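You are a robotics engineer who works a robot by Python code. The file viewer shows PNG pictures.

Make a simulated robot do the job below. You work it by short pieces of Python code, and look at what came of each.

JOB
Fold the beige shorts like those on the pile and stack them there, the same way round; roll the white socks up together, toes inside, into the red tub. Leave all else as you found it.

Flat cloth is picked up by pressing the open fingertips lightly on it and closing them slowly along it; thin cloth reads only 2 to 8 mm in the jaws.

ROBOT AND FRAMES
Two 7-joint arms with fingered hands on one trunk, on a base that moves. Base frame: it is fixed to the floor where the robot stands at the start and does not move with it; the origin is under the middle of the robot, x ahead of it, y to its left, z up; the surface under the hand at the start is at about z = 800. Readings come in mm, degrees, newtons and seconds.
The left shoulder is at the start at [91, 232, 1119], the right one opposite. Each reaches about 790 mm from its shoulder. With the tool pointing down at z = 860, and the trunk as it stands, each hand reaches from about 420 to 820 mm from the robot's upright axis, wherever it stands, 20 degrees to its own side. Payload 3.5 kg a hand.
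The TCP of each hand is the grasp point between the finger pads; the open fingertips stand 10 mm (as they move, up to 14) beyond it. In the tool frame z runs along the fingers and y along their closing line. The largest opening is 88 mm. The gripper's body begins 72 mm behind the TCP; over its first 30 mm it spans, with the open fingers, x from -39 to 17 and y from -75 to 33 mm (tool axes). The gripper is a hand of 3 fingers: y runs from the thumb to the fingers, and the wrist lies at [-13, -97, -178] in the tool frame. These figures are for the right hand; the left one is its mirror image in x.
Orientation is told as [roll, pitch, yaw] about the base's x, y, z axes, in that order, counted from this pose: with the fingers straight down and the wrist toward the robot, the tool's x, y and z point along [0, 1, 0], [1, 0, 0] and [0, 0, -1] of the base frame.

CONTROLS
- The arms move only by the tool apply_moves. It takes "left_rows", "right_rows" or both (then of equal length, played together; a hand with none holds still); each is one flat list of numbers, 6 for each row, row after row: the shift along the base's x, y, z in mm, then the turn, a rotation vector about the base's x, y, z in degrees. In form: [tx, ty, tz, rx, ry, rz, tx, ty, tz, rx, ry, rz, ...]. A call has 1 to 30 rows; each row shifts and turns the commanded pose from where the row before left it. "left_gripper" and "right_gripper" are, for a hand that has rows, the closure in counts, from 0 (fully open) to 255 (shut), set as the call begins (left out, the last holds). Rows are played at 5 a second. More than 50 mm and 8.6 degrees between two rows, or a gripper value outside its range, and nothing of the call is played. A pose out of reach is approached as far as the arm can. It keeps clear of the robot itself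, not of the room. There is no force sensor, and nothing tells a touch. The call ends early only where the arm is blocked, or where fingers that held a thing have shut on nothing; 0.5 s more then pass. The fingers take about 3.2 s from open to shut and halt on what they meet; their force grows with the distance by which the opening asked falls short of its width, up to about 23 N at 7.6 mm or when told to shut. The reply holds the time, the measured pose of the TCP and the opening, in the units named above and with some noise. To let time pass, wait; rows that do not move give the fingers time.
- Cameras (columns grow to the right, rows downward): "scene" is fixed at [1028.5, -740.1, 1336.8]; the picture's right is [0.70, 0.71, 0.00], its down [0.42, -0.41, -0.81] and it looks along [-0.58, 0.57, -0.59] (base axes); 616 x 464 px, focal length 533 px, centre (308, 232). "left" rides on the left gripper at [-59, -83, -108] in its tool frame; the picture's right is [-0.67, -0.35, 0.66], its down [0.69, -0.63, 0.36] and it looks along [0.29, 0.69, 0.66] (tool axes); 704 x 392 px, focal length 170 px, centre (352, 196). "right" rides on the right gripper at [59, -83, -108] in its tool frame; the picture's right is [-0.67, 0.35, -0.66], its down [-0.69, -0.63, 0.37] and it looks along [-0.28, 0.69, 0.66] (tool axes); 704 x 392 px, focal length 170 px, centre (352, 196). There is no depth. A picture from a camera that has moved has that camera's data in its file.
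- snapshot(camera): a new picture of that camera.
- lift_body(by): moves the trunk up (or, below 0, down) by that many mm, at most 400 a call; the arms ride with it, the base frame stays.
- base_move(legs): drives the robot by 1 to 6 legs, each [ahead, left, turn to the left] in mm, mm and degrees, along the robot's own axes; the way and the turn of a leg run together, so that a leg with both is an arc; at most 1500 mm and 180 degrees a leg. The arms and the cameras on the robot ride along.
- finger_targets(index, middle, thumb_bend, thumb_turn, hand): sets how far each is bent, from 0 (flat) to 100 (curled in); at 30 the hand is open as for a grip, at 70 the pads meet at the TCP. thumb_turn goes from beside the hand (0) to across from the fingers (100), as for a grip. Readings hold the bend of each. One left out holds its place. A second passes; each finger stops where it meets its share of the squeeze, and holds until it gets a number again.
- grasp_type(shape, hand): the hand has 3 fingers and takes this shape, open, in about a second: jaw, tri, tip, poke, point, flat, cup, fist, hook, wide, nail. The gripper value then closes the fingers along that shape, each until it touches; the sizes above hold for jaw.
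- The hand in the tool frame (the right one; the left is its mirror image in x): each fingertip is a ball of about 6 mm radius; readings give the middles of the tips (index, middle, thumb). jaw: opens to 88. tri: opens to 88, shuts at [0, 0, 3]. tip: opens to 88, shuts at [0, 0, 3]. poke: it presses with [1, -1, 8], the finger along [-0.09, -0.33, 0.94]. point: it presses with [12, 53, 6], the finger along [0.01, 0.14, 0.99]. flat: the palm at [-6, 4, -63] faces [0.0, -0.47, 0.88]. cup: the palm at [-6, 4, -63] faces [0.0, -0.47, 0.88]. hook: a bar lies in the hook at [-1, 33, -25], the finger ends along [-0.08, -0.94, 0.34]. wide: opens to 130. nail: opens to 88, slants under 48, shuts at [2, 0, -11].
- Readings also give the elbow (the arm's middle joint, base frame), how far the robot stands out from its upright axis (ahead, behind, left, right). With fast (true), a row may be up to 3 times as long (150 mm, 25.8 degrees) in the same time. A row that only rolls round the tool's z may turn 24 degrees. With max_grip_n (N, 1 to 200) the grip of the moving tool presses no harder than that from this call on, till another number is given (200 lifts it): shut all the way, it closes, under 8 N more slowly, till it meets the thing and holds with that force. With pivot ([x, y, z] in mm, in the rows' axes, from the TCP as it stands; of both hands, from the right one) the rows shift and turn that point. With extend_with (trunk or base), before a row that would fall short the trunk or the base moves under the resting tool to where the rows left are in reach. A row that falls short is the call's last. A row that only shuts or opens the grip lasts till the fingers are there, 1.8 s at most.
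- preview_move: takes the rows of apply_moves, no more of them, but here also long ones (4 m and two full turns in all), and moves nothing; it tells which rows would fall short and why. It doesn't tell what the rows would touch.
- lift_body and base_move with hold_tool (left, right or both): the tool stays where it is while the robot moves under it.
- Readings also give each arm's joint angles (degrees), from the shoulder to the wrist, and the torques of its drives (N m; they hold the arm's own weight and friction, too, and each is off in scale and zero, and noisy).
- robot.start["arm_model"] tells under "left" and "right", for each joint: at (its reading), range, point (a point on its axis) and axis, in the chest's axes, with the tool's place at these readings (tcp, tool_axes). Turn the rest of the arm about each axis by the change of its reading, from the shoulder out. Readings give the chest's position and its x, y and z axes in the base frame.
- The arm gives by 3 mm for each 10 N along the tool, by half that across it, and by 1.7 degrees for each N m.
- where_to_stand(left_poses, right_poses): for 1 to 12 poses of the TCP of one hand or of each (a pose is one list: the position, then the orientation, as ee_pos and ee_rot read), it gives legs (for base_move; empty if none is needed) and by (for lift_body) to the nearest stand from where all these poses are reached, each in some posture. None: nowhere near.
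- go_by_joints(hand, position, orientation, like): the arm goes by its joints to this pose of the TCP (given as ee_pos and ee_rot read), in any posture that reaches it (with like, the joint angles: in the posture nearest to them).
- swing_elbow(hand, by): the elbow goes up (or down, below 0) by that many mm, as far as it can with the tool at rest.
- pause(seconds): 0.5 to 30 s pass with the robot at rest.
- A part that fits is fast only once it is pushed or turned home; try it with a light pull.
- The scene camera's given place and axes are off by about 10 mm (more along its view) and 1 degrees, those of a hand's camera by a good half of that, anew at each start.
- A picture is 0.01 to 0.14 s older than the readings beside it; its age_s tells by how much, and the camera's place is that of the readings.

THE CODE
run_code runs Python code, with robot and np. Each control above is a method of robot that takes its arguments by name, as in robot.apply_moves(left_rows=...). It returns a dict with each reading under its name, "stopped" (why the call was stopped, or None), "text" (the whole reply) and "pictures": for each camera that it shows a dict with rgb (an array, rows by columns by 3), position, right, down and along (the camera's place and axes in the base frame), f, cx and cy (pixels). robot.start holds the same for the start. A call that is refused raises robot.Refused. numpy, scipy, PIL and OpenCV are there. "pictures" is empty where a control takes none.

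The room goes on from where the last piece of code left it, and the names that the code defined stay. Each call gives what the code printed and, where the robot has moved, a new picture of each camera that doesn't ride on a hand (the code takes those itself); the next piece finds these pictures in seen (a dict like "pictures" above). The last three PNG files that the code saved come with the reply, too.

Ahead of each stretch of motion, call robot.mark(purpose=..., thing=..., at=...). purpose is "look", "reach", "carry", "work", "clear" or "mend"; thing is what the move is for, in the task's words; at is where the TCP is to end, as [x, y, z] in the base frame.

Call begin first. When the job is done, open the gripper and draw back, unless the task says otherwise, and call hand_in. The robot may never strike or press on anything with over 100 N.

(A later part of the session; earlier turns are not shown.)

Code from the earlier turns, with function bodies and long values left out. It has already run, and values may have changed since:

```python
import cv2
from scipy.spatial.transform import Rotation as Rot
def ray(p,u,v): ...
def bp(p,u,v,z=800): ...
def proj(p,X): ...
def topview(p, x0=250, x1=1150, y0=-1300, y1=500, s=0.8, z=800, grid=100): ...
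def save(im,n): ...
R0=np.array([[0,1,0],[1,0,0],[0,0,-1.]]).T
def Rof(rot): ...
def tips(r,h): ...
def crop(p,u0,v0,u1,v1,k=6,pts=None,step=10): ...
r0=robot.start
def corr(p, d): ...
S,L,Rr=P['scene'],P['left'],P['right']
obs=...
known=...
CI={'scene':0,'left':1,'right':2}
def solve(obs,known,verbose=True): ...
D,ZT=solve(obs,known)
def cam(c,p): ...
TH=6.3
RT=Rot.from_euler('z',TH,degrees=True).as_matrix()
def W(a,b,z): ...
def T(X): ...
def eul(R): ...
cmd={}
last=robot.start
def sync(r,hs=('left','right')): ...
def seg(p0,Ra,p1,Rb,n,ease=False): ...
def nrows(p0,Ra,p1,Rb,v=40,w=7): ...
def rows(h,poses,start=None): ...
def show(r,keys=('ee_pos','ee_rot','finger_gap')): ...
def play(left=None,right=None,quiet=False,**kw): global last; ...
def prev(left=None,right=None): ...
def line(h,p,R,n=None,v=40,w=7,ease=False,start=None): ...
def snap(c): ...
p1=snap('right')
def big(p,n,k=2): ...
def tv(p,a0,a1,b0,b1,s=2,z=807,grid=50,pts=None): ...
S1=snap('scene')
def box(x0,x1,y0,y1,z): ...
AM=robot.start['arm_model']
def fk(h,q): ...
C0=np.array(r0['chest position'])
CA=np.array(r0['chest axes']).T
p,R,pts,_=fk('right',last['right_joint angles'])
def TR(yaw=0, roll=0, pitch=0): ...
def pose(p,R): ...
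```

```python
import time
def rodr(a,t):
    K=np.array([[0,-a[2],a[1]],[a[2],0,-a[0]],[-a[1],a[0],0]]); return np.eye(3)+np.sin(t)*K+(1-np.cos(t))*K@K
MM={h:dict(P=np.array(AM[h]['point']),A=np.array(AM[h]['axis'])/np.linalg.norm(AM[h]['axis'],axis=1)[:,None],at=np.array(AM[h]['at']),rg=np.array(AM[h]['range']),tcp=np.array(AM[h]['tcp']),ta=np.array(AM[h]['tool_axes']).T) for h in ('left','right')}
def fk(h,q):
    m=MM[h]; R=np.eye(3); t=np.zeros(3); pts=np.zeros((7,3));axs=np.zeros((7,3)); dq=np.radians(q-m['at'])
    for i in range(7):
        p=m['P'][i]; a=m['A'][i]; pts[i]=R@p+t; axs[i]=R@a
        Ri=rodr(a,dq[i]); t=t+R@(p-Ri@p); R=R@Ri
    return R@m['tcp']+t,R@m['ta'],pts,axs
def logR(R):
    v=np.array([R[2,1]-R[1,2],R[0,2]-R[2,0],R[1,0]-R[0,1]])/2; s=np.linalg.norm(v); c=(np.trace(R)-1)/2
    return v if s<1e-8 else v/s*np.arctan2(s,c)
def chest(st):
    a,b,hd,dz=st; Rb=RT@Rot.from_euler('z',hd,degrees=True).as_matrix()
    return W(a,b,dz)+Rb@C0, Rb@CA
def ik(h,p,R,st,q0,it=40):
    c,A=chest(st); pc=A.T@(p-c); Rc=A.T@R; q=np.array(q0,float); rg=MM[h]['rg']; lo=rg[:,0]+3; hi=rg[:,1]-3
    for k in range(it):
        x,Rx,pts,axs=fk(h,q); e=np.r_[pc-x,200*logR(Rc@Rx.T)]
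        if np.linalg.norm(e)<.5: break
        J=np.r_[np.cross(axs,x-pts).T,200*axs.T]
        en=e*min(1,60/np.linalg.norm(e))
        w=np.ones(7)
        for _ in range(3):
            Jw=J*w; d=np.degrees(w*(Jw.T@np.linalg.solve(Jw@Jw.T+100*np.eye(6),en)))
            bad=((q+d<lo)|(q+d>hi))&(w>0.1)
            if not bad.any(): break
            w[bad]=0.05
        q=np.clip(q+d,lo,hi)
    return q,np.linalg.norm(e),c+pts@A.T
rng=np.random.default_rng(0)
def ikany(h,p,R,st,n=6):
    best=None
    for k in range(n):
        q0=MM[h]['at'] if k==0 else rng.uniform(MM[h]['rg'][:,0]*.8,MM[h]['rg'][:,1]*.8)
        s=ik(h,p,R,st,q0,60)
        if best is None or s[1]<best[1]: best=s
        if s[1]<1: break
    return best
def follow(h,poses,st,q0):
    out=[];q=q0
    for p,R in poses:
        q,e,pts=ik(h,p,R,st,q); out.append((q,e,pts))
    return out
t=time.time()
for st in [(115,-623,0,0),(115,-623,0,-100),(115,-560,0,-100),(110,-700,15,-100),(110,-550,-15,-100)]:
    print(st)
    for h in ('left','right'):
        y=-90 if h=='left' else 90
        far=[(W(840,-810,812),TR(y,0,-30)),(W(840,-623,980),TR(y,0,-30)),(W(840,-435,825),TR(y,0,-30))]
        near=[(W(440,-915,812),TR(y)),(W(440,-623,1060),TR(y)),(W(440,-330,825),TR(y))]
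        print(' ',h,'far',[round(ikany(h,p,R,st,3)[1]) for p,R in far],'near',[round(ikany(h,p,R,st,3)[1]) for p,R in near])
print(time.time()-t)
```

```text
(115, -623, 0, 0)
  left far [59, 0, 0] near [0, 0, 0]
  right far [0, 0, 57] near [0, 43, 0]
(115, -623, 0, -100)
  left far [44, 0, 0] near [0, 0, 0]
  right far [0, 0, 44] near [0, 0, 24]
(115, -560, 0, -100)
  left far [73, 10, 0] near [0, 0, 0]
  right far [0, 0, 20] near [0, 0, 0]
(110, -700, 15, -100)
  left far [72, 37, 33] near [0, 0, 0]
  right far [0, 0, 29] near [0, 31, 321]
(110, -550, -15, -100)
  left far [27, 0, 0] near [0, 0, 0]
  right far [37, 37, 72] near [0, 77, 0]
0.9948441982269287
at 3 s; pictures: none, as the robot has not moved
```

```python
def segdist(p,q,r,s):
    t=np.linspace(0,1,9)[:,None]; A=p+(q-p)*t; B=r+(s-r)*t
    return np.linalg.norm(A[:,None]-B[None],axis=2).min()
def caps(h,pts,p,R):
    sx=1 if h=='right' else -1
    c=p+R@np.array([59*sx,-83,-108]); palm=p+R@np.array([-10*sx,-20,-85])
    return [(pts[1],pts[3],60),(pts[3],pts[5],50),(pts[5],pts[6],48),(pts[6],palm,42),(palm,p,30),(c,c,25)]
def clear(cl,cr): return min(segdist(a[0],a[1],b[0],b[1])-a[2]-b[2] for a in cl for b in cr)
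def ride(pz,s0,s1):
    c0,A0=chest(s0); c1,A1=chest(s1); M=A1@A0.T
    return (c1+M@(pz[0]-c0),M@pz[1])
def chain(keys,n=5):
    o=[]
    for a,b in zip(keys[:-1],keys[1:]): o+=seg(*a,*b,n)
    return o
def margin(h,q): rg=MM[h]['rg']; return np.minimum(q-rg[:,0],rg[:,1]-q).min()
def test(KL,KR,st,ql,qr,n=5,name=''):
    pl=chain(KL,n); pr=chain(KR,n)
    fl=follow('left',pl,st,ql); fr=follow('right',pr,st,qr)
    cl=[clear(caps('left',a[2],*x),caps('right',b[2],*y)) for a,b,x,y in zip(fl,fr,pl,pr)]
    for k in range(n-1,len(pl),n):
        print('  ',name,k//n,'errL %.0f errR %.0f clear %.0f'%(max(f[1] for f in fl[k-n+1:k+1]),max(f[1] for f in fr[k-n+1:k+1]),min(cl[k-n+1:k+1])),'qL',fl[k][0].round(),'qR',fr[k][0].round(),'elb',T(fl[k][2][3]).round(),T(fr[k][2][3]).round())
    return fl[-1][0],fr[-1][0]
now=(0,0,-TH,0)
for s0,s1 in [((105,-980,22,0),(115,-520,10,0)),((105,-980,22,-80),(115,-540,12,-80)),((100,-1000,25,0),(100,-620,25,0))]:
    print(s0,s1)
    KL=[ride(cmd['left'],now,s0),(W(428,-917,880),TR(-90)),(W(428,-917,812),TR(-90)),(W(428,-800,980),TR(-80,-5))]
    KR=[ride(cmd['right'],now,s0),(W(845,-808,880),TR(85,0,-20)),(W(845,-808,812),TR(85,0,-20)),(W(845,-740,915),TR(95,-10,-25))]
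    ql,qr=test(KL,KR,s0,last['left_joint angles'],last['right_joint angles'],n=8)
    KL=[ride(KL[-1],s0,s1),(W(428,-330,830),TR(-90,-25))]; KR=[ride(KR[-1],s0,s1),(W(845,-440,830),TR(90,-25,-30))]
    print('  after ride',T(KL[0][0]),T(KR[0][0]))
    test(KL,KR,s1,ql,qr,n=8)
```

```text
(105, -980, 22, 0) (115, -520, 10, 0)
    0 errL 0 errR 269 clear 158 qL [ 82.  35. -69. 117. 108. -69.   1.] qR [-63. 144.  61.  77. 126. -10. -34.] elb [ 337. -552. 1043.] [  508. -1281.  1215.]
    1 errL 0 errR 306 clear 239 qL [ 74.  33. -73. 113.  99. -66.  -5.] qR [-63. 144.  55.  79. 122.  -1. -33.] elb [ 323. -558.  996.] [  508. -1282.  1212.]
    2 errL 0 errR 331 clear 243 qL [ 82.  61. -55. 124. 131. -71.  -6.] qR [-63. 144.  70.  76. 108. -25. -22.] elb [ 248. -464. 1106.] [  507. -1278.  1218.]
  after ride [ 468.35 -411.1   980.  ] [ 888.7  -439.13  915.01]
    0 errL 0 errR 341 clear 262 qL [ 34.  70. -42. 121. 138. -57. -58.] qR [-63. 144.  64.  85.  83. -26.  -9.] elb [216.   7. 996.] [ 447. -897. 1216.]
(105, -980, 22, -80) (115, -540, 12, -80)
    0 errL 0 errR 238 clear 158 qL [ 88.  36. -60. 118. 119. -77.   7.] qR [-63. 144.  69.  73. 127. -22. -31.] elb [ 347. -554. 1003.] [  507. -1279.  1138.]
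    1 errL 0 errR 264 clear 239 qL [ 80.  34. -65. 117. 109. -74.   3.] qR [-63. 144.  62.  76. 126. -12. -34.] elb [ 336. -555.  954.] [  508. -1280.  1135.]
    2 errL 0 errR 311 clear 243 qL [ 88.  61. -47. 120. 143. -82.   2.] qR [-63. 144.  78.  72. 113. -36. -25.] elb [ 259. -471. 1055.] [  507. -1277.  1142.]
  after ride [ 464.33 -418.84  980.  ] [ 885.41 -432.18  915.01]
    0 errL 0 errR 310 clear 262 qL [ 36.  71. -29. 124. 145. -69. -45.] qR [-63. 144.  72.  83.  95. -36. -17.] elb [203.  -6. 932.] [ 459. -903. 1139.]
(100, -1000, 25, 0) (100, -620, 25, 0)
    0 errL 0 errR 262 clear 166 qL [ 82.  34. -68. 114. 112. -71.  -5.] qR [-63. 144.  60.  75. 127. -10. -34.] elb [ 312. -564. 1041.] [  518. -1279.  1214.]
    1 errL 0 errR 299 clear 239 qL [ 74.  32. -72. 110. 103. -68. -11.] qR [-63. 144.  54.  77. 126.  -1. -35.] elb [ 298. -571.  995.] [  519. -1281.  1212.]
    2 errL 0 errR 325 clear 243 qL [ 82.  59. -55. 119. 134. -74. -11.] qR [-63. 144.  68.  74. 109. -25. -22.] elb [ 227. -483. 1101.] [  518. -1277.  1218.]
  after ride [ 427.99 -420.02  980.  ] [ 844.98 -360.04  915.01]
    0 errL 0 errR 321 clear 259 qL [ 52.  55. -48.  94. 153. -86. -60.] qR [-63. 144.  60.  79.  88. -26.  -6.] elb [ 162. -105.  980.] [ 518. -899. 1214.]
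at 3 s; pictures: none, as the robot has not moved
```

```python
def stand(r=None):
    r=r or last; x,y,hd=r['robot x, y, heading']; t=T([x,y,0]); return (t[0],t[1],hd-TH,r['chest position'][2]-C0[2])
def chest(st):
    a,b,hd,dz=st; Rb=RT@Rot.from_euler('z',hd,degrees=True).as_matrix()
    return W(a,b,dz)+Rb@C0, Rb@CA
def emu(K,st): return [ride(k,st,stand()) for k in K]
s0=(105,-980,22,0); s1=(115,-520,10,0)
KL=[(W(428,-917,880),TR(-90)),(W(428,-917,812),TR(-90)),(W(428,-800,980),TR(-80,-5))]
KR=[(W(845,-808,880),TR(85,0,-20)),(W(845,-808,812),TR(85,0,-20)),(W(845,-740,915),TR(95,-10,-25))]
EL=[(W(428,-330,830),TR(-90,-25))]; ER=[(W(845,-440,830),TR(90,-25,-30))]
r=prev(left=emu(KL,s0)+emu(EL,s1),right=emu(KR,s0)+emu(ER,s1))
for K,st in [(KR[1],s0),(ER[0],s1)]:
    sols=[]
    for k in range(25):
        q,e,pts=ik('right',*K,st,rng.uniform(MM['right']['rg'][:,0]*.8,MM['right']['rg'][:,1]*.8),80)
        sols.append((round(e),q.round(),T(pts[3]).round()))
    for s in sorted(sols,key=lambda s:s[0])[:10]: print(s)
    print()
```

```text
right hand would fall short: row 1, 2, 3, 4 (row 1: joint 1, 2 at its end (1 is at the shoulder); short by 225.0 mm and 61.0 degrees; the last pose is in reach with the trunk moved by -100.0 mm; with extend_with the robot looks for a place from which the rows are in reach)
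left fingertips at the last pose, as now bent (base frame): [[327.0, 91.0, 850.0], [340.0, 87.0, 850.0], [347.0, 179.0, 809.0]]
right fingertips at the last pose, as now bent (base frame): [[735.0, -3.0, 807.0], [748.0, -1.0, 812.0], [724.0, -90.0, 852.0]]
(0, array([ 83.,   4.,  51.,  22., 160.,  66.,  79.]), array([  528., -1020.,  1023.]))
(0, array([ 80.,   8.,  23.,  21.,  39., -65., -59.]), array([  532., -1031.,  1018.]))
(0, array([ 89.,  23., -89.,  22., 140., -43., -59.]), array([  553., -1055.,  1052.]))
(0, array([ 83.,   4.,  50.,  22., 161.,  66.,  80.]), array([  528., -1020.,  1022.]))
(0, array([ 91.,   1.,  97.,  22., -23., -62., -76.]), array([  525., -1006.,  1040.]))
(0, array([ 83.,   4.,  50.,  22., 161.,  66.,  80.]), array([  527., -1020.,  1022.]))
(0, array([  97.,   19., -140.,   21., -157.,  -39.,  -76.]), array([  549., -1038.,  1069.]))
(0, array([  95.,   21., -119.,   22.,  -24.,   39.,   91.]), array([  551., -1046.,  1064.]))
(0, array([ 84.,  21., -56.,  22., -99.,  50., 101.]), array([  549., -1056.,  1036.]))
(0, array([ 80.,  14., -12.,  22.,  69., -60., -53.]), array([  540., -1046.,  1020.]))

(6, array([ 92.,   6., -50.,  14.,  79., -64., -54.]), array([ 511., -602., 1060.]))
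(6, array([ 90.,   4., -29.,  14.,  59., -66., -55.]), array([ 510., -601., 1058.]))
(6, array([ 100.,    7., -118.,   15.,  146.,  -53.,  -58.]), array([ 514., -602., 1072.]))
(6, array([ 93.,   7., -64.,  14.,  92., -62., -54.]), array([ 512., -603., 1062.]))
(6, array([ 92.,   6., -48.,  14.,  77., -64., -54.]), array([ 511., -601., 1060.]))
(6, array([ 92.,  -5.,  52.,  14., -14., -67., -66.]), array([ 506., -593., 1058.]))
(6, array([ 94.,   8., -76.,  15., 103., -60., -53.]), array([ 514., -605., 1063.]))
(6, array([ 90.,  -2.,  26.,  14.,   9., -68., -62.]), array([ 507., -595., 1056.]))
(6, array([ 95.,   8., -78.,  14., 106., -59., -54.]), array([ 513., -603., 1064.]))
(6, array([ 94.,   8., -71.,  15.,  99., -61., -53.]), array([ 513., -605., 1063.]))
at 3 s; pictures: scene
```

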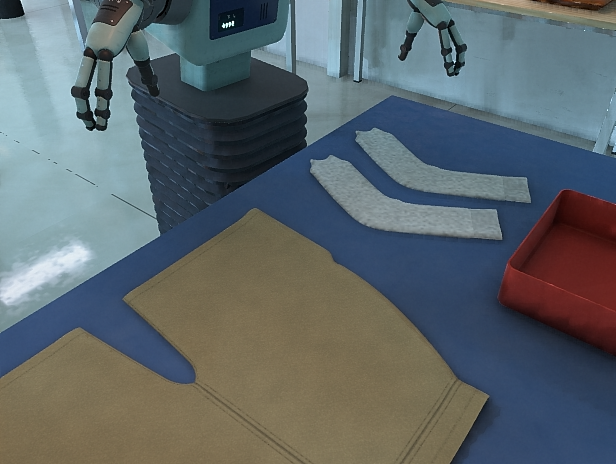

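```python
qnat=np.array([85,15,-40,30,95,-55,-55.])
for s0,s1 in [((110,-900,15,0),(115,-520,10,0)),((110,-880,15,0),(110,-520,12,0)),((115,-860,10,0),(118,-500,6,0))]:
    print(s0,s1)
    KL=[ride(cmd['left'],stand(),s0),(W(428,-917,880),TR(-90)),(W(428,-917,812),TR(-90)),(W(428,-820,960),TR(-88,-5))]
    KR=[(W(840,-808,880),TR(90,0,-25)),(W(840,-808,880),TR(90,0,-25)),(W(840,-808,812),TR(90,0,-25)),(W(835,-775,900),TR(90,-10,-30))]
    ql,qr=test(KL,KR,s0,last['left_joint angles'],qnat,n=8)
    KL=[ride(KL[-1],s0,s1),(W(428,-330,830),TR(-90,-25))]; KR=[ride(KR[-1],s0,s1),(W(840,-440,830),TR(90,-25,-35))]
    print('  after ride',T(KL[0][0]),T(KR[0][0]))
    test(KL,KR,s1,ql,qr,n=8)
```

```text
(110, -900, 15, 0) (115, -520, 10, 0)
    0 errL 0 errR 0 clear 109 qL [ 85.  29. -72. 118.  97. -66.  17.] qR [ 79.  29. -43.  48.  93. -64. -43.] elb [ 409. -535. 1047.] [  549. -1080.  1032.]
    1 errL 0 errR 0 clear 111 qL [ 76.  27. -77. 114.  88. -63.  12.] qR [ 75.  24. -43.  40.  92. -57. -53.] elb [ 394. -537.  998.] [  538. -1064.  1004.]
    2 errL 0 errR 0 clear 122 qL [ 84.  53. -61. 129. 117. -65.   6.] qR [ 86.  24. -50.  45.  85. -68. -35.] elb [ 350. -436. 1095.] [  549. -1040.  1057.]
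  after ride [ 438.75 -468.03  960.01] [ 848.11 -458.69  900.01]
    0 errL 0 errR 0 clear 178 qL [ 35.  70. -43. 121. 139. -57. -59.] qR [ 87.  13. -57.  31.  77. -64. -45.] elb [218.   7. 999.] [ 523. -639. 1042.]
(110, -880, 15, 0) (110, -520, 12, 0)
    0 errL 0 errR 0 clear 103 qL [ 86.  26. -73. 115.  96. -66.  19.] qR [ 77.  32. -43.  52.  94. -65. -42.] elb [ 416. -534. 1047.] [  549. -1079.  1027.]
    1 errL 0 errR 0 clear 104 qL [ 78.  23. -77. 111.  87. -63.  14.] qR [ 73.  28. -42.  45.  92. -58. -52.] elb [ 401. -536.  998.] [  539. -1065.   999.]
    2 errL 0 errR 0 clear 119 qL [ 86.  49. -62. 128. 114. -65.   9.] qR [ 84.  28. -49.  51.  86. -69. -34.] elb [ 365. -432. 1094.] [  552. -1043.  1052.]
  after ride [ 430.69 -476.74  960.01] [ 839.48 -453.12  900.01]
    0 errL 0 errR 0 clear 181 qL [ 38.  66. -45. 118. 138. -60. -57.] qR [ 86.  17. -57.  35.  76. -65. -42.] elb [212.   3. 989.] [ 529. -647. 1039.]
(115, -860, 10, 0) (118, -500, 6, 0)
    0 errL 0 errR 0 clear 89 qL [ 86.  28. -73. 118.  91. -66.  27.] qR [ 80.  26. -42.  46.  95. -66. -47.] elb [ 448. -533. 1050.] [  536. -1062.  1032.]
    1 errL 0 errR 0 clear 91 qL [ 78.  25. -78. 114.  82. -62.  22.] qR [ 77.  21. -42.  38.  94. -58. -58.] elb [ 433. -533. 1000.] [  527. -1045.  1006.]
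    2 errL 0 errR 0 clear 103 qL [ 86.  52. -63. 132. 109. -62.  17.] qR [ 87.  22. -49.  45.  87. -68. -39.] elb [ 399. -424. 1101.] [  538. -1028.  1055.]
  after ride [ 433.02 -481.94  960.01] [ 842.15 -465.46  900.01]
    0 errL 0 errR 0 clear 167 qL [ 32.  75. -44. 126. 136. -48. -61.] qR [ 90.   7. -56.  23.  79. -62. -52.] elb [ 241.   29. 1015.] [ 508. -616. 1049.]
at 3 s; pictures: none, as the robot has not moved
```

```python
def leg_to(a,b,hd):
    x,y,h0=last['robot x, y, heading']; tgt=W(a,b,0); th=hd+TH-h0
    d=Rot.from_euler('z',-h0-th/2,degrees=True).apply([tgt[0]-x,tgt[1]-y,0])/np.sinc(np.radians(th/2)/np.pi)
    return [float(d[0]),float(d[1]),float(th)]
def drive(a,b,hd,**kw):
    global last
    l=leg_to(a,b,hd); print('leg',np.round(l,1))
    r=robot.base_move(legs=[l],**kw); last=r; sync(r); show(r); print('stand',np.round(stand(),1)); return r
robot.mark(purpose='reach',thing='the beige shorts',at=[float(x) for x in W(840,-808,880)])
r=drive(102,-880,15)
p2=snap('right'); p2l=snap('left')
big(p2,'a.png'); big(p2l,'b.png'); save(tv(p2,480,900,-1400,-900,2.4,z=830),'c.png')
```

```text
leg [  34.  -889.8   21.1]
t 8.2 stopped None base [193.7, -864.0, 20.9]
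  left [[710.4, -647.4, 1025.2], [0.0, 0.1, 20.9], 87.6] T [ 635.1 -721.4 1025.2] err [0. 0. 0.] elbow [432.0, -447.0, 1202.0]
  right [[811.1, -1141.3, 1082.5], [-0.1, 0.0, -48.9], 87.6] T [  681.  -1223.4  1082.5] err [0. 0. 0.] elbow [488.0, -1218.0, 1314.0]
stand [  97.7 -880.    14.6   -0.3]
at 8 s; pictures: scene, a.png, b.png, c.png
```

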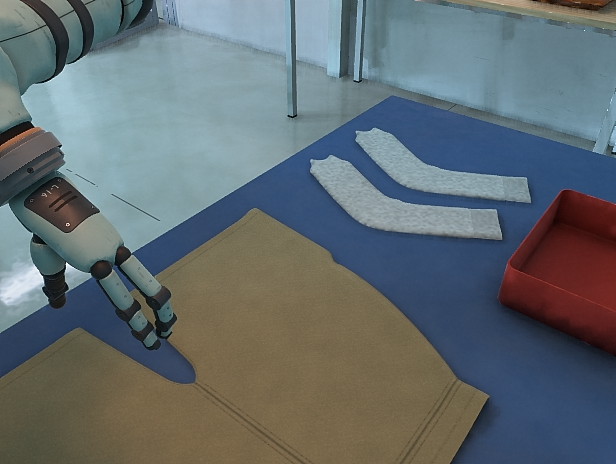

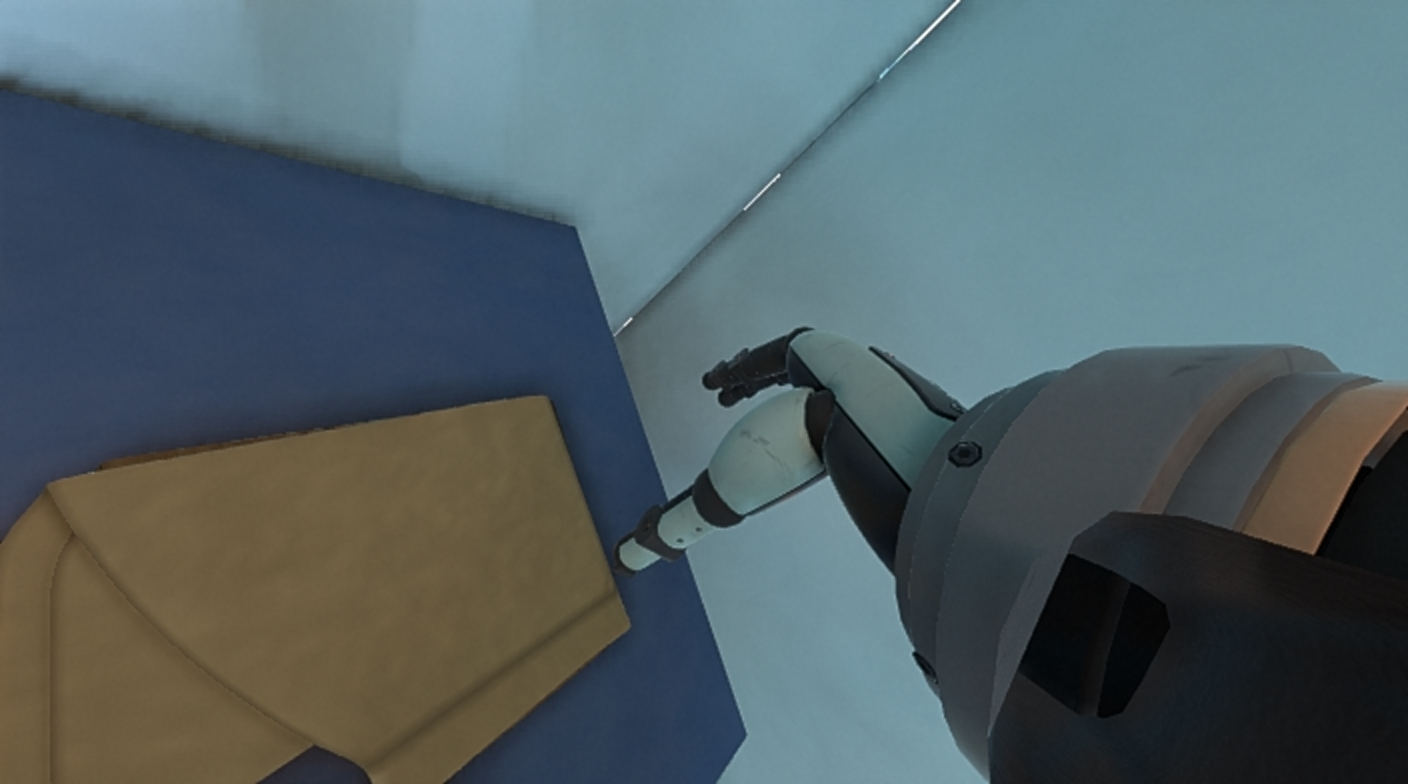

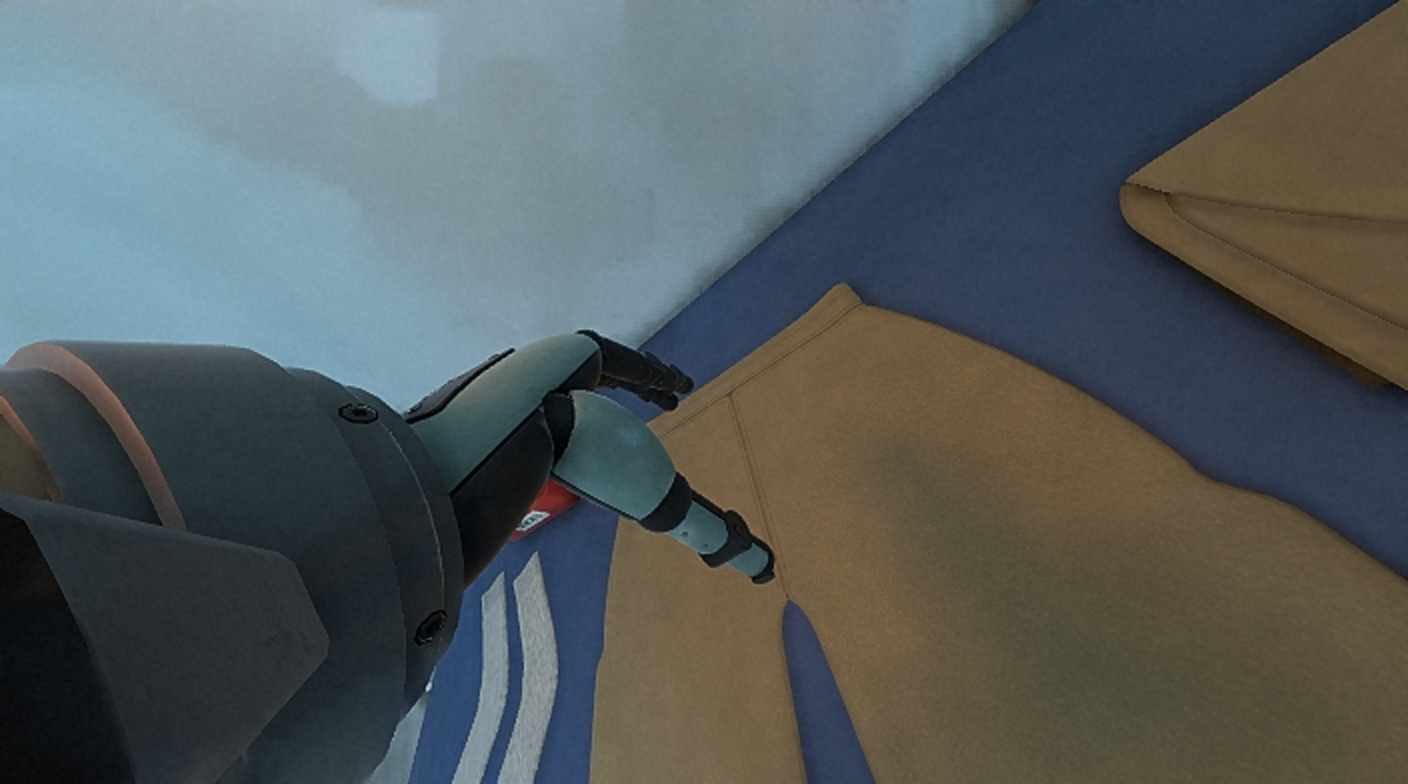

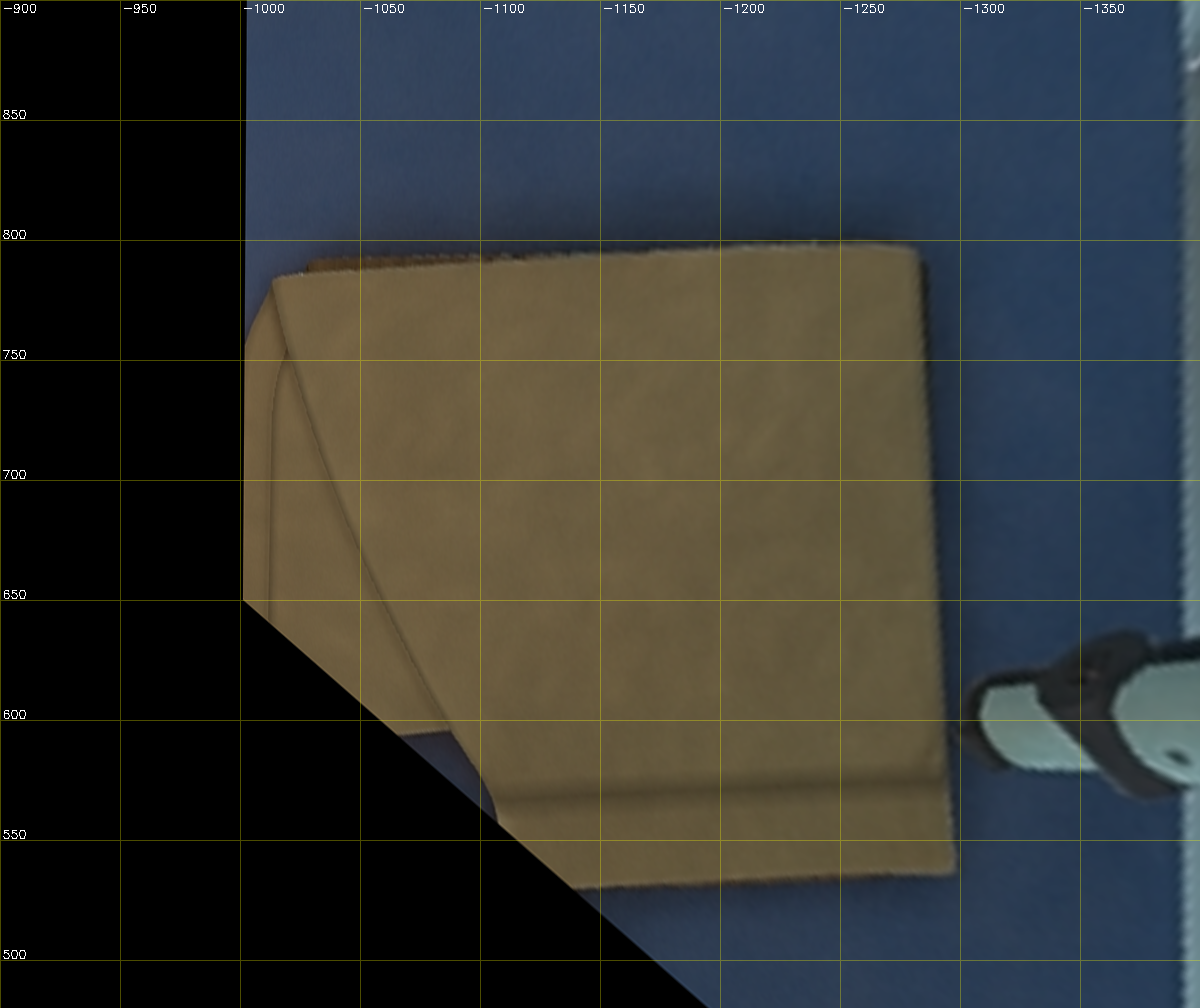

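```python
RAW=lambda c,p: p
def uncorr(c,p):
    d=D[CI[c]]; A2=np.stack([p['right'],p['down'],p['along']],1); A=A2@Rot.from_rotvec(d[3:6],degrees=True).as_matrix().T
    q=dict(p); q['position']=p['position']-A@d[:3]; q['right'],q['down'],q['along']=A.T; return q
p1r=uncorr('right',p1); p2r=uncorr('right',p2); p2lr=uncorr('left',p2l)
S2=snap('scene'); r2=last
save(np.hstack([crop(S2,30,270,190,400,5,proj(S2,tips(last,'left'))[0]),crop(S2,100,270,220,400,5)]),'a.png')
save(np.hstack([crop(p1,160,50,380,260,4),crop(p2l,230,120,450,330,4)])[:, :1700],'b.png')
print(proj(S2,tips(last,'left'))[0])
save(crop(p2l,400,70,704,260,4),'c.png')
```

```text
[[150.58 345.43]
 [162.9  333.03]
 [ 56.08 303.28]]
at 8 s; pictures: a.png, b.png, c.png
```

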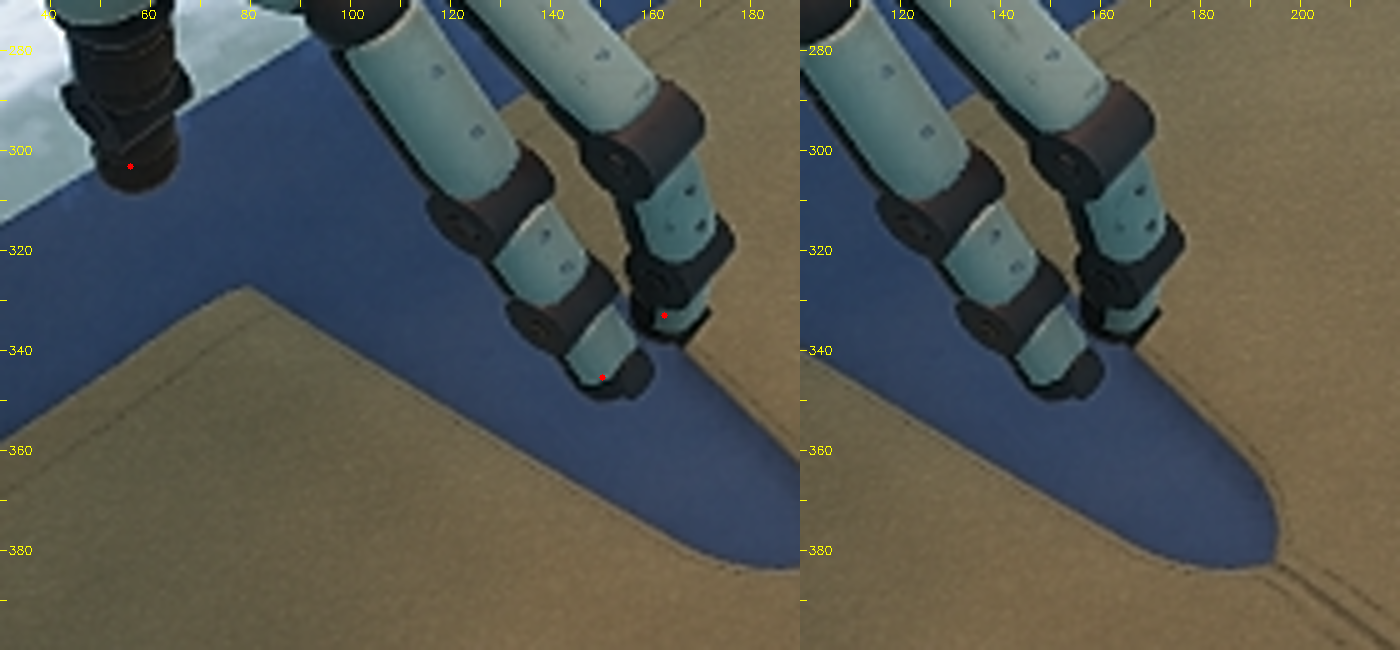

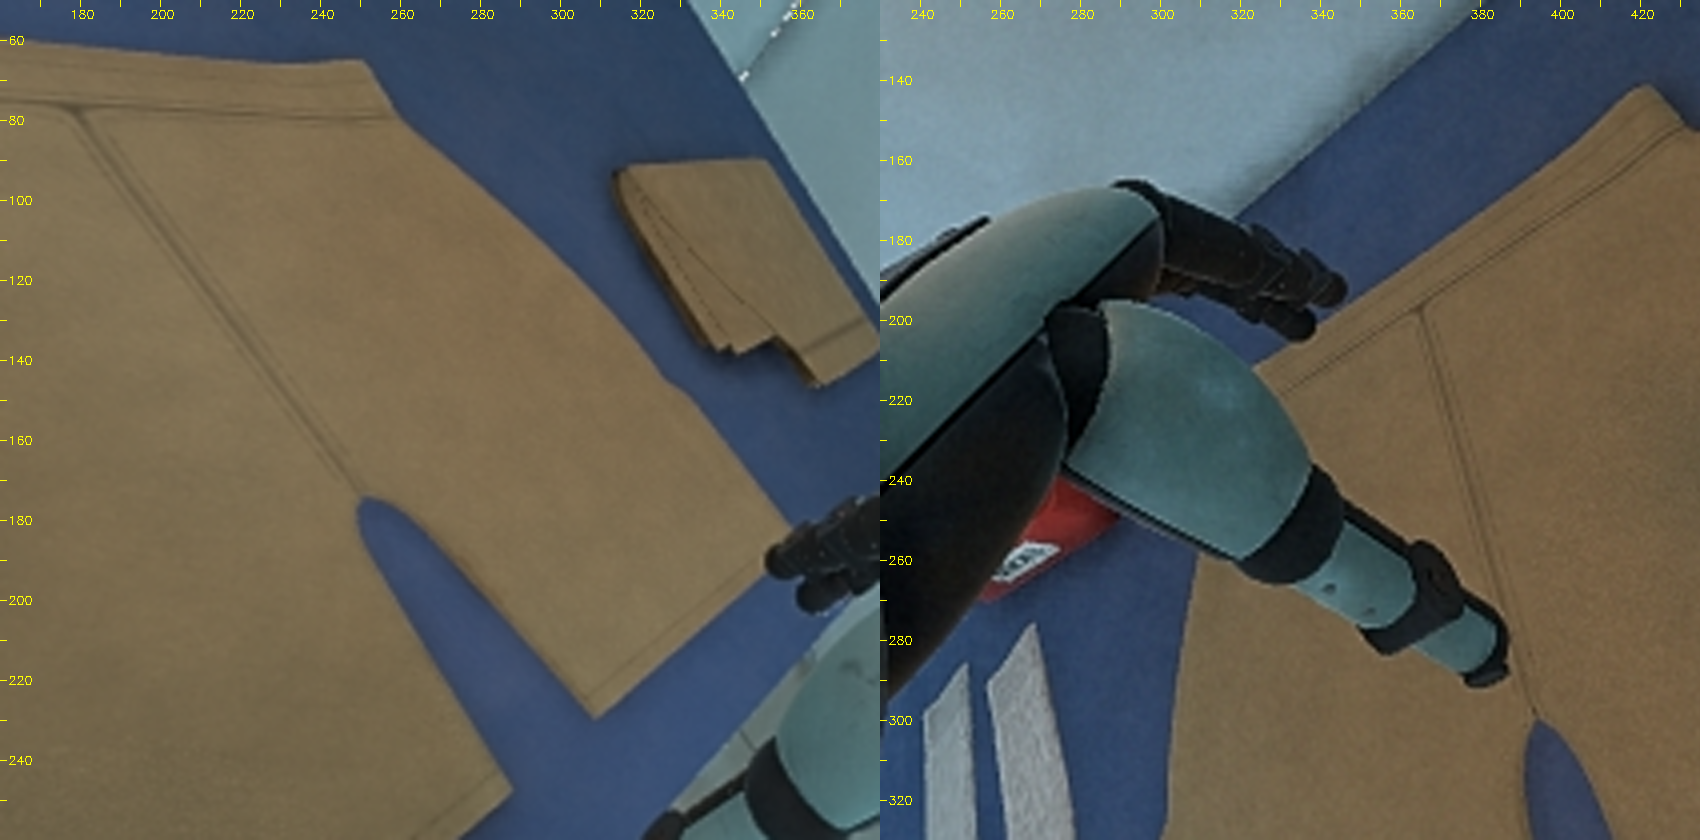

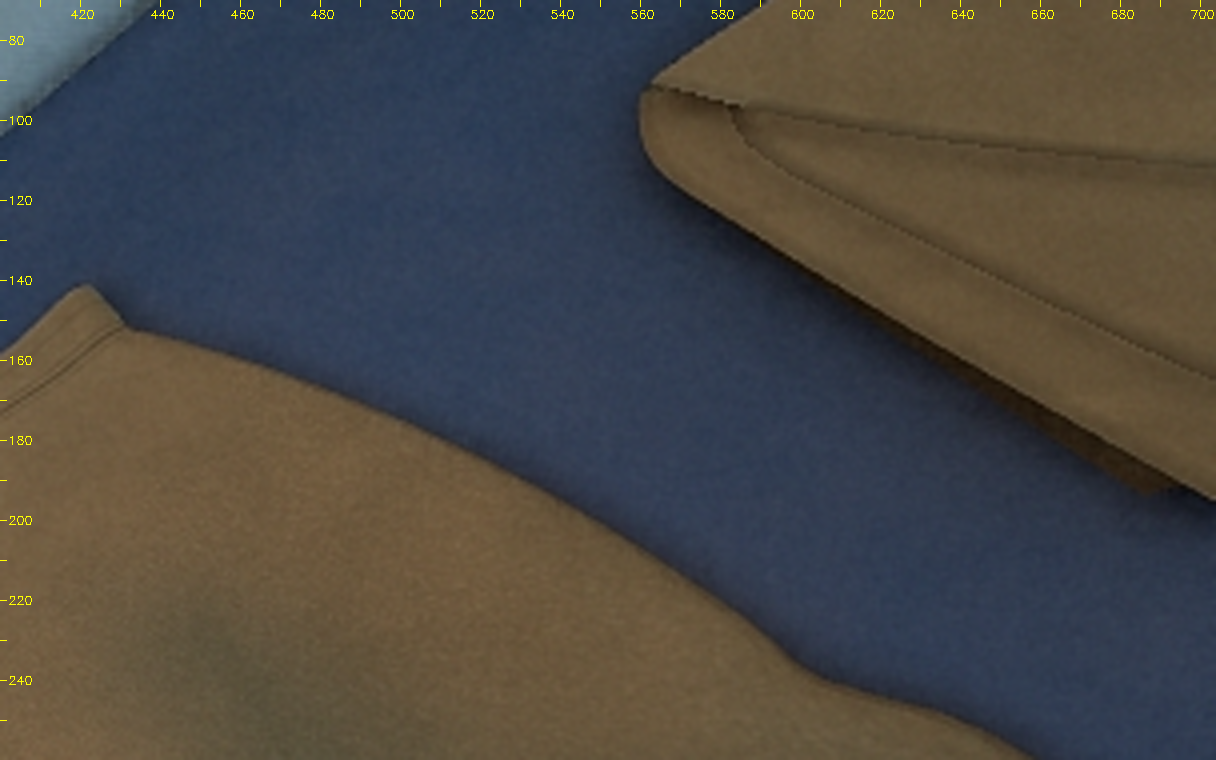

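```python
obs2=[o for o in obs if o[0] not in ('hem3','c1','c2','c3','c4')]+[
 ('c1',4,[('scene',S,502.2,239.8),('left',L,392,171.5),('right',Rr,270,13),('left',p2lr,268.5,275.5)]),
 ('c2',4,[('scene',S,496.5,209),('left',L,382,199.7),('left',p2lr,256.7,290)]),
 ('c3',4,[('scene',S,531,203),('left',L,359,210),('left',p2lr,252,285.3)]),
 ('c4',4,[('scene',S,526.8,177),('left',L,347,237.3),('left',p2lr,241,298.5)]),
 ('hem3',5,[('scene',S,79,327),('right',Rr,385,263.5),('right',p1r,309,230)]),
 ('hem2',5,[('scene',S,122.5,299),('right',p1r,288.3,247.3)]),
 ('crotch',4,[('scene',S,194.5,382.5),('right',p1r,251,174),('left',p2lr,394.5,299.7)]),
 ('wmid',5,[('right',Rr,398,146),('right',p1r,178.5,77.5),('left',p2lr,365.5,197)]),
 ('wR',None,[('right',p1r,250.5,65),('left',p2lr,422,140.7)]),
 ('wR2',None,[('right',p1r,259,79),('left',p2lr,431.5,152)]),
 ('pileFL',None,[('right',p1r,316.8,91.5),('left',p2lr,562.7,91),('right',p2r,24.5,241.5)]),
 ('pileFR',None,[('right',p1r,351.5,89.8),('right',p2r,274,197.5)]),
 ('pileNR',None,[('right',p1r,380.8,135.7),('right',p2r,315,314)]),
 ('pileX',None,[('right',p1r,353.5,134),('right',p2r,158,372)]),
 ('tabFR',0,[('right',p1r,331,48),('right',p2r,287.5,113.5)]),
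]
known2=known+[('scene',S,tips(r2,'left'),[(151,343.5),(163,332),(57,301.5)])]
D,ZT=solve(obs2,known2)
p1=cam('right',p1r);p2=cam('right',p2r);p2l=cam('left',p2lr)
save(tv(p2l,330,950,-1100,-400,1.8,z=ZT+6),'a.png')
```

```text
[[  2.05   5.07  -7.54  -1.11   0.73   0.71]
 [ -1.17  -3.57 -12.78  -0.08   0.55  -0.17]
 [  7.59  -0.33  -8.33  -0.33  -0.38  -0.39]] zt 800.3470265196006 1.599536492265461 cost 22.179845801243868
t1 [371.9 -66.7 805.3]
t2 [387.6 -24.7 804.5]
w [ 918.5 -324.8  806.6]
hem [ 430.3 -263.4  809.8]
notch [ 623.1 -269.2  805.2]
tubA [ 846.4 -171.9  873. ]
tubB [818.   68.2 867.5]
c1 [780.4 -36.8 803.9]
c2 [732.8  29.9 807.2]
c3 [763.7  98.6 803.1]
c4 [720.3 167.8 807.1]
hem3 [ 469.9 -609.2  804.2]
hem2 [ 463.3 -541.4  804.9]
crotch [ 653.6 -554.5  803.7]
wmid [ 899.6 -527.3  804.9]
wR [ 969.1 -714.5  810.4]
wR2 [ 929.9 -721.4  803.4]
pileFL [ 891.2 -914.7  825.9]
pileFR [  933.2 -1184.7   827. ]
pileNR [  671.3 -1229.3   822.5]
pileX [  706.4 -1010.7   817.3]
tabFR [ 1226.  -1280.3   800.2]
[ 0.3  0.6 -0.5 -1.4  0.9  0.9 -0.3 -0.9 -2.1 -0.1  0.9 -0.3  1.9 -0.1 -1.4 -0.6 -0.6 -0.7  0.  -0.5 -0.2 -0.1 -0.  -0.5 -0.1 -0.1 -0.   0.2 -0.1  0.2 -0.4
 -0.8  0.3  0.5  0.8 -0.2 -0.   0.7 -0.4  0.6  0.2  0.6 -0.1 -0.1 -0.6 -0.1  0.5  0.3  0.4  0.5 -1.8  0.  -0.   0.1  0.  -0.2  0.2 -0.1  0.4 -0.4 -0.4 -0.
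 -0.1 -0.1  1.   0.2  0.7 -0.1  0.1  0.   1.7 -0.4  0.2 -0.2  0.5 -0.1 -0.4  0.1  0.9  0.2  0.7  0.1  0.2 -0.1  0.7 -0.4  0.8  0.   0.8  1.   0.1 -0.1 -0.1
  0.  -0.1  0.1 -0.1 -0.2 -0.2  0.1 -0.3 -0.3 -0.2  0.2 -0.1  0.   1.  -0.  -0.3 -0.3  0.2  0.   0.4 -0.2 -0.3  0.   0.5 -0.3 -0.4 -0.7  0.3  0.2 -0.1 -0.1
 -0.1 -0.1 -0.1  0.   0.   0.3  0.1 -0.1 -0.1 -0.  -0.   0.   0.  -0.   0.1 -0.2 -0.   0.1 -0.8  0.4 -0.6 -0.3  0.2 -0.1 -0.8  0.1 -0.4 -1.5  0.6 -0.2  0.5
  0.8  0.   0.7 -0.8 -3.2  0.3  1.   0.4  0.  -0.1 -1.9 -0.1  0.2  0.1 -0.5 -0.1  0.4]
at 8 s; pictures: a.png
```

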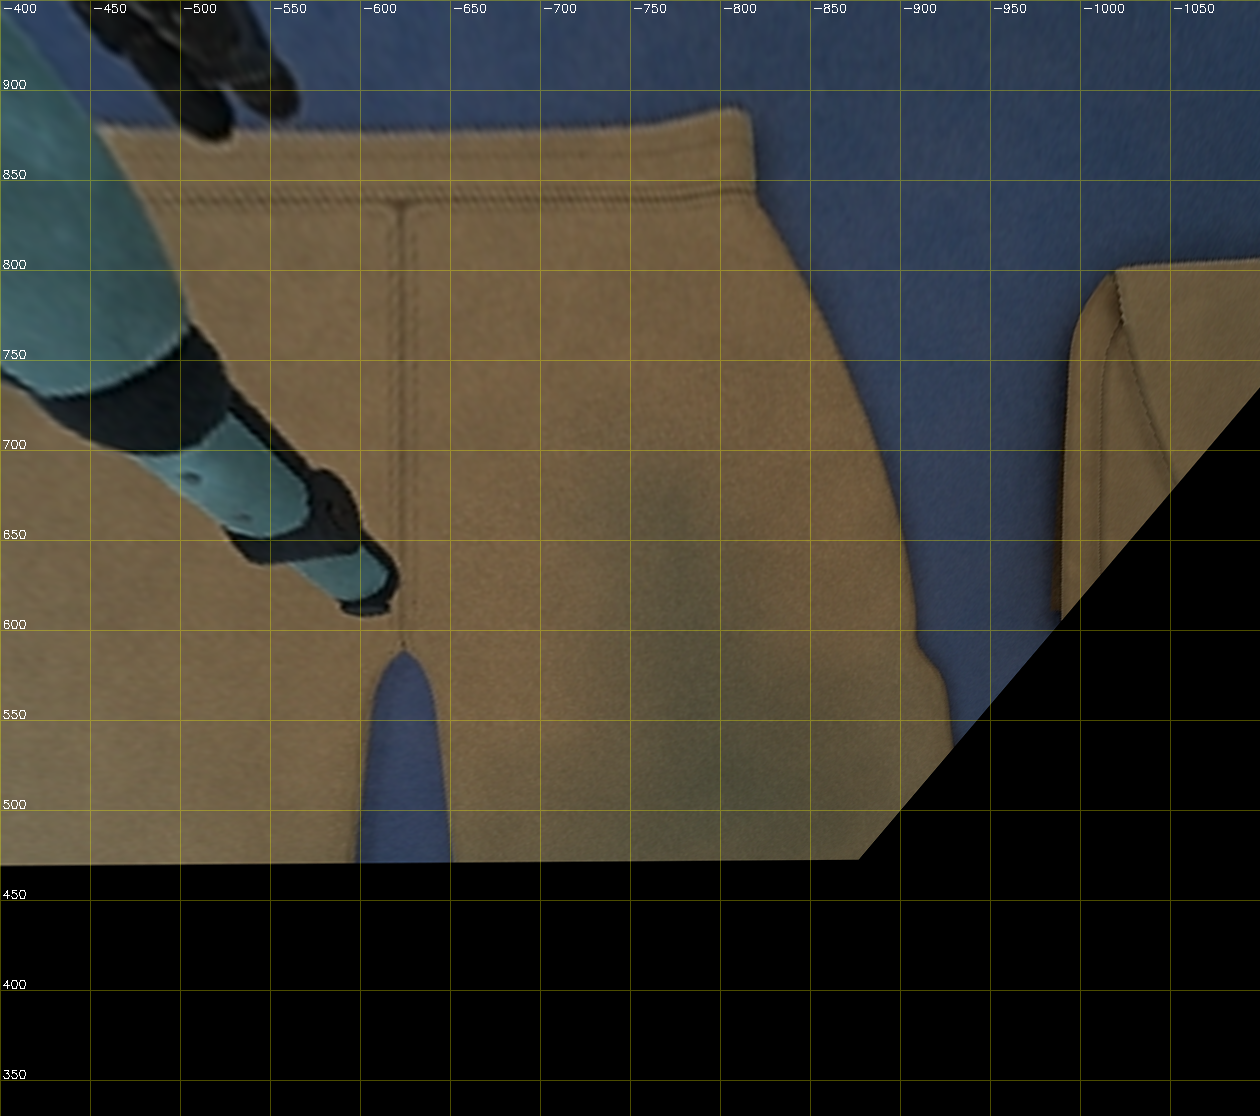

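```python
pR=W(835,-825,925); RR=TR(90,0,-25)
q,e,pts=ik('right',pR,RR,stand(),qnat); print(q,e)
robot.mark(purpose='reach',thing='right waist corner of the beige shorts',at=[float(x) for x in W(845,-812,812)])
try:
    r=robot.go_by_joints(hand='right',position=[float(x) for x in pR],orientation=[float(x) for x in eul(RR)],like=[float(x) for x in q]); last=r; cmd['right']=(pR,RR); show(r); print(r['right_joint angles'])
except robot.Refused as ex: print('refused',ex)
```

```text
[ 80.72  34.8  -41.04  52.35  97.96 -70.62 -40.77] 0.01026963032581606
t 11.8 stopped None base [193.7, -863.9, 20.9]
  left [[710.5, -647.9, 1025.1], [0.1, 0.1, 20.9], 87.6] T [ 635.1 -722.  1025.1] err [ 0.1 -0.5 -0.1] elbow [432.0, -447.0, 1202.0]
  right [[920.6, -728.2, 925.5], [-24.9, 0.1, 96.2], 87.6] T [ 835.1 -824.8  925.5] err [0.1 0.2 0.5] elbow [656.0, -1025.0, 1047.0]
[80.1, 34.8, -39.4, 54.4, 96.4, -72.1, -38.9]
at 12 s; pictures: scene
```

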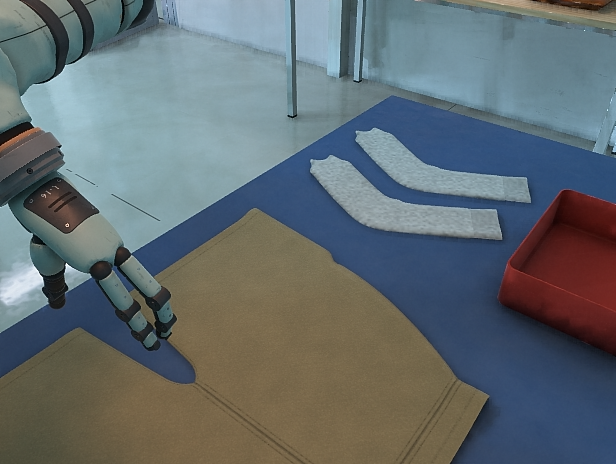

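```python
robot.mark(purpose='reach',thing='right side edge of the beige shorts (waist and hem corners)',at=[float(x) for x in W(430,-917,812)])
def curve(keys,n,ease=True):
    # smooth path through key poses (Bezier on position, slerp on turn)
    Pk=np.array([k[0] for k in keys]); t=np.arange(1,n+1)/n
    if ease: t=0.5*t+0.5*(t*t*(3-2*t))
    from math import comb
    m=len(keys)-1; out=[]
    for u in t:
        u=min(u,1.0)
        p=sum(comb(m,i)*u**i*(1-u)**(m-i)*Pk[i] for i in range(m+1))
        Rs=[k[1] for k in keys]
        while len(Rs)>1: Rs=[Rot.from_rotvec(u*logR(b@a.T)).as_matrix()@a if Rot.from_matrix(b@a.T).magnitude()>1e-9 else a for a,b in zip(Rs[:-1],Rs[1:])]
        out.append((p,Rs[0]))
    return out
def chk(h,poses,start=None):
    x=np.array(rows(h,poses,start)).reshape(-1,6); return len(x),np.linalg.norm(x[:,:3],axis=1).max().round(1),np.linalg.norm(x[:,3:],axis=1).max().round(1)
Lp=curve([cmd['left'],(W(440,-915,980),TR(-55)),(W(430,-917,845),TR(-90))],17)
Rp=line('right',W(848,-803,845),TR(90,0,-25),n=17,ease=True)
print(chk('left',Lp),chk('right',Rp)); rr=prev(Lp,Rp)
if 'every row is in reach' in rr['text']:
    r=play(Lp,Rp,left_gripper=110,right_gripper=110)
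    for h in ('left','right'): print(r[h+'_fingertips'],r[h+'_bend'],T(tips(r,h)),r[h+'_joint angles'],r[h+'_joint torques'])
    pl=snap('left');pr=snap('right');big(pl,'a.png');big(pr,'b.png')
```

```text
(17, np.float64(28.8), np.float64(8.1)) (17, np.float64(6.2), np.float64(0.0))
every row is in reach
left fingertips at the last pose, as now bent (base frame): [[527.0, -914.0, 845.0], [541.0, -914.0, 844.0], [522.0, -815.0, 845.0]]
right fingertips at the last pose, as now bent (base frame): [[922.0, -657.0, 841.0], [935.0, -654.0, 846.0], [937.0, -755.0, 844.0]]
t 16.2 stopped None base [193.7, -864.0, 20.9]
  left [[527.2, -864.6, 846.9], [0.2, -0.3, -83.7], 50.4] T [ 429.1 -917.2  846.9] err [-0.8 -0.3  1.9] elbow [455.0, -489.0, 1021.0]
  right [[931.2, -704.9, 844.6], [-24.9, 0.1, 96.2], 49.7] T [ 848.2 -802.8  844.6] err [ 0.2  0.2 -0.4] elbow [642.0, -978.0, 1025.0]
[[-5.1, 31.0, 3.9], [9.1, 31.1, 3.2], [0.2, -32.1, 2.5]] [47.0, 47.0, 47.0, 100.0] [[ 424.05 -948.25  843.14]
 [ 438.25 -948.35  843.89]
 [ 429.35 -885.14  844.23]] [81.5, 25.0, -73.6, 112.8, 91.9, -65.4, 15.4] [13.09, 1.77, 4.85, -1.36, 0.25, 0.33, 0.1]
[[4.4, 31.2, 3.8], [-8.9, 31.0, 3.0], [-0.4, -31.1, 3.1]] [47.0, 48.0, 48.0, 100.0] [[ 845.89 -771.63  839.25]
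 [ 857.61 -771.84  845.57]
 [ 849.84 -833.94  842.01]] [79.4, 24.4, -38.4, 36.2, 93.2, -62.1, -54.6] [17.14, 4.25, 3.14, 3.6, 0.25, 0.4, 0.03]
at 16 s; pictures: scene, a.png, b.png
```

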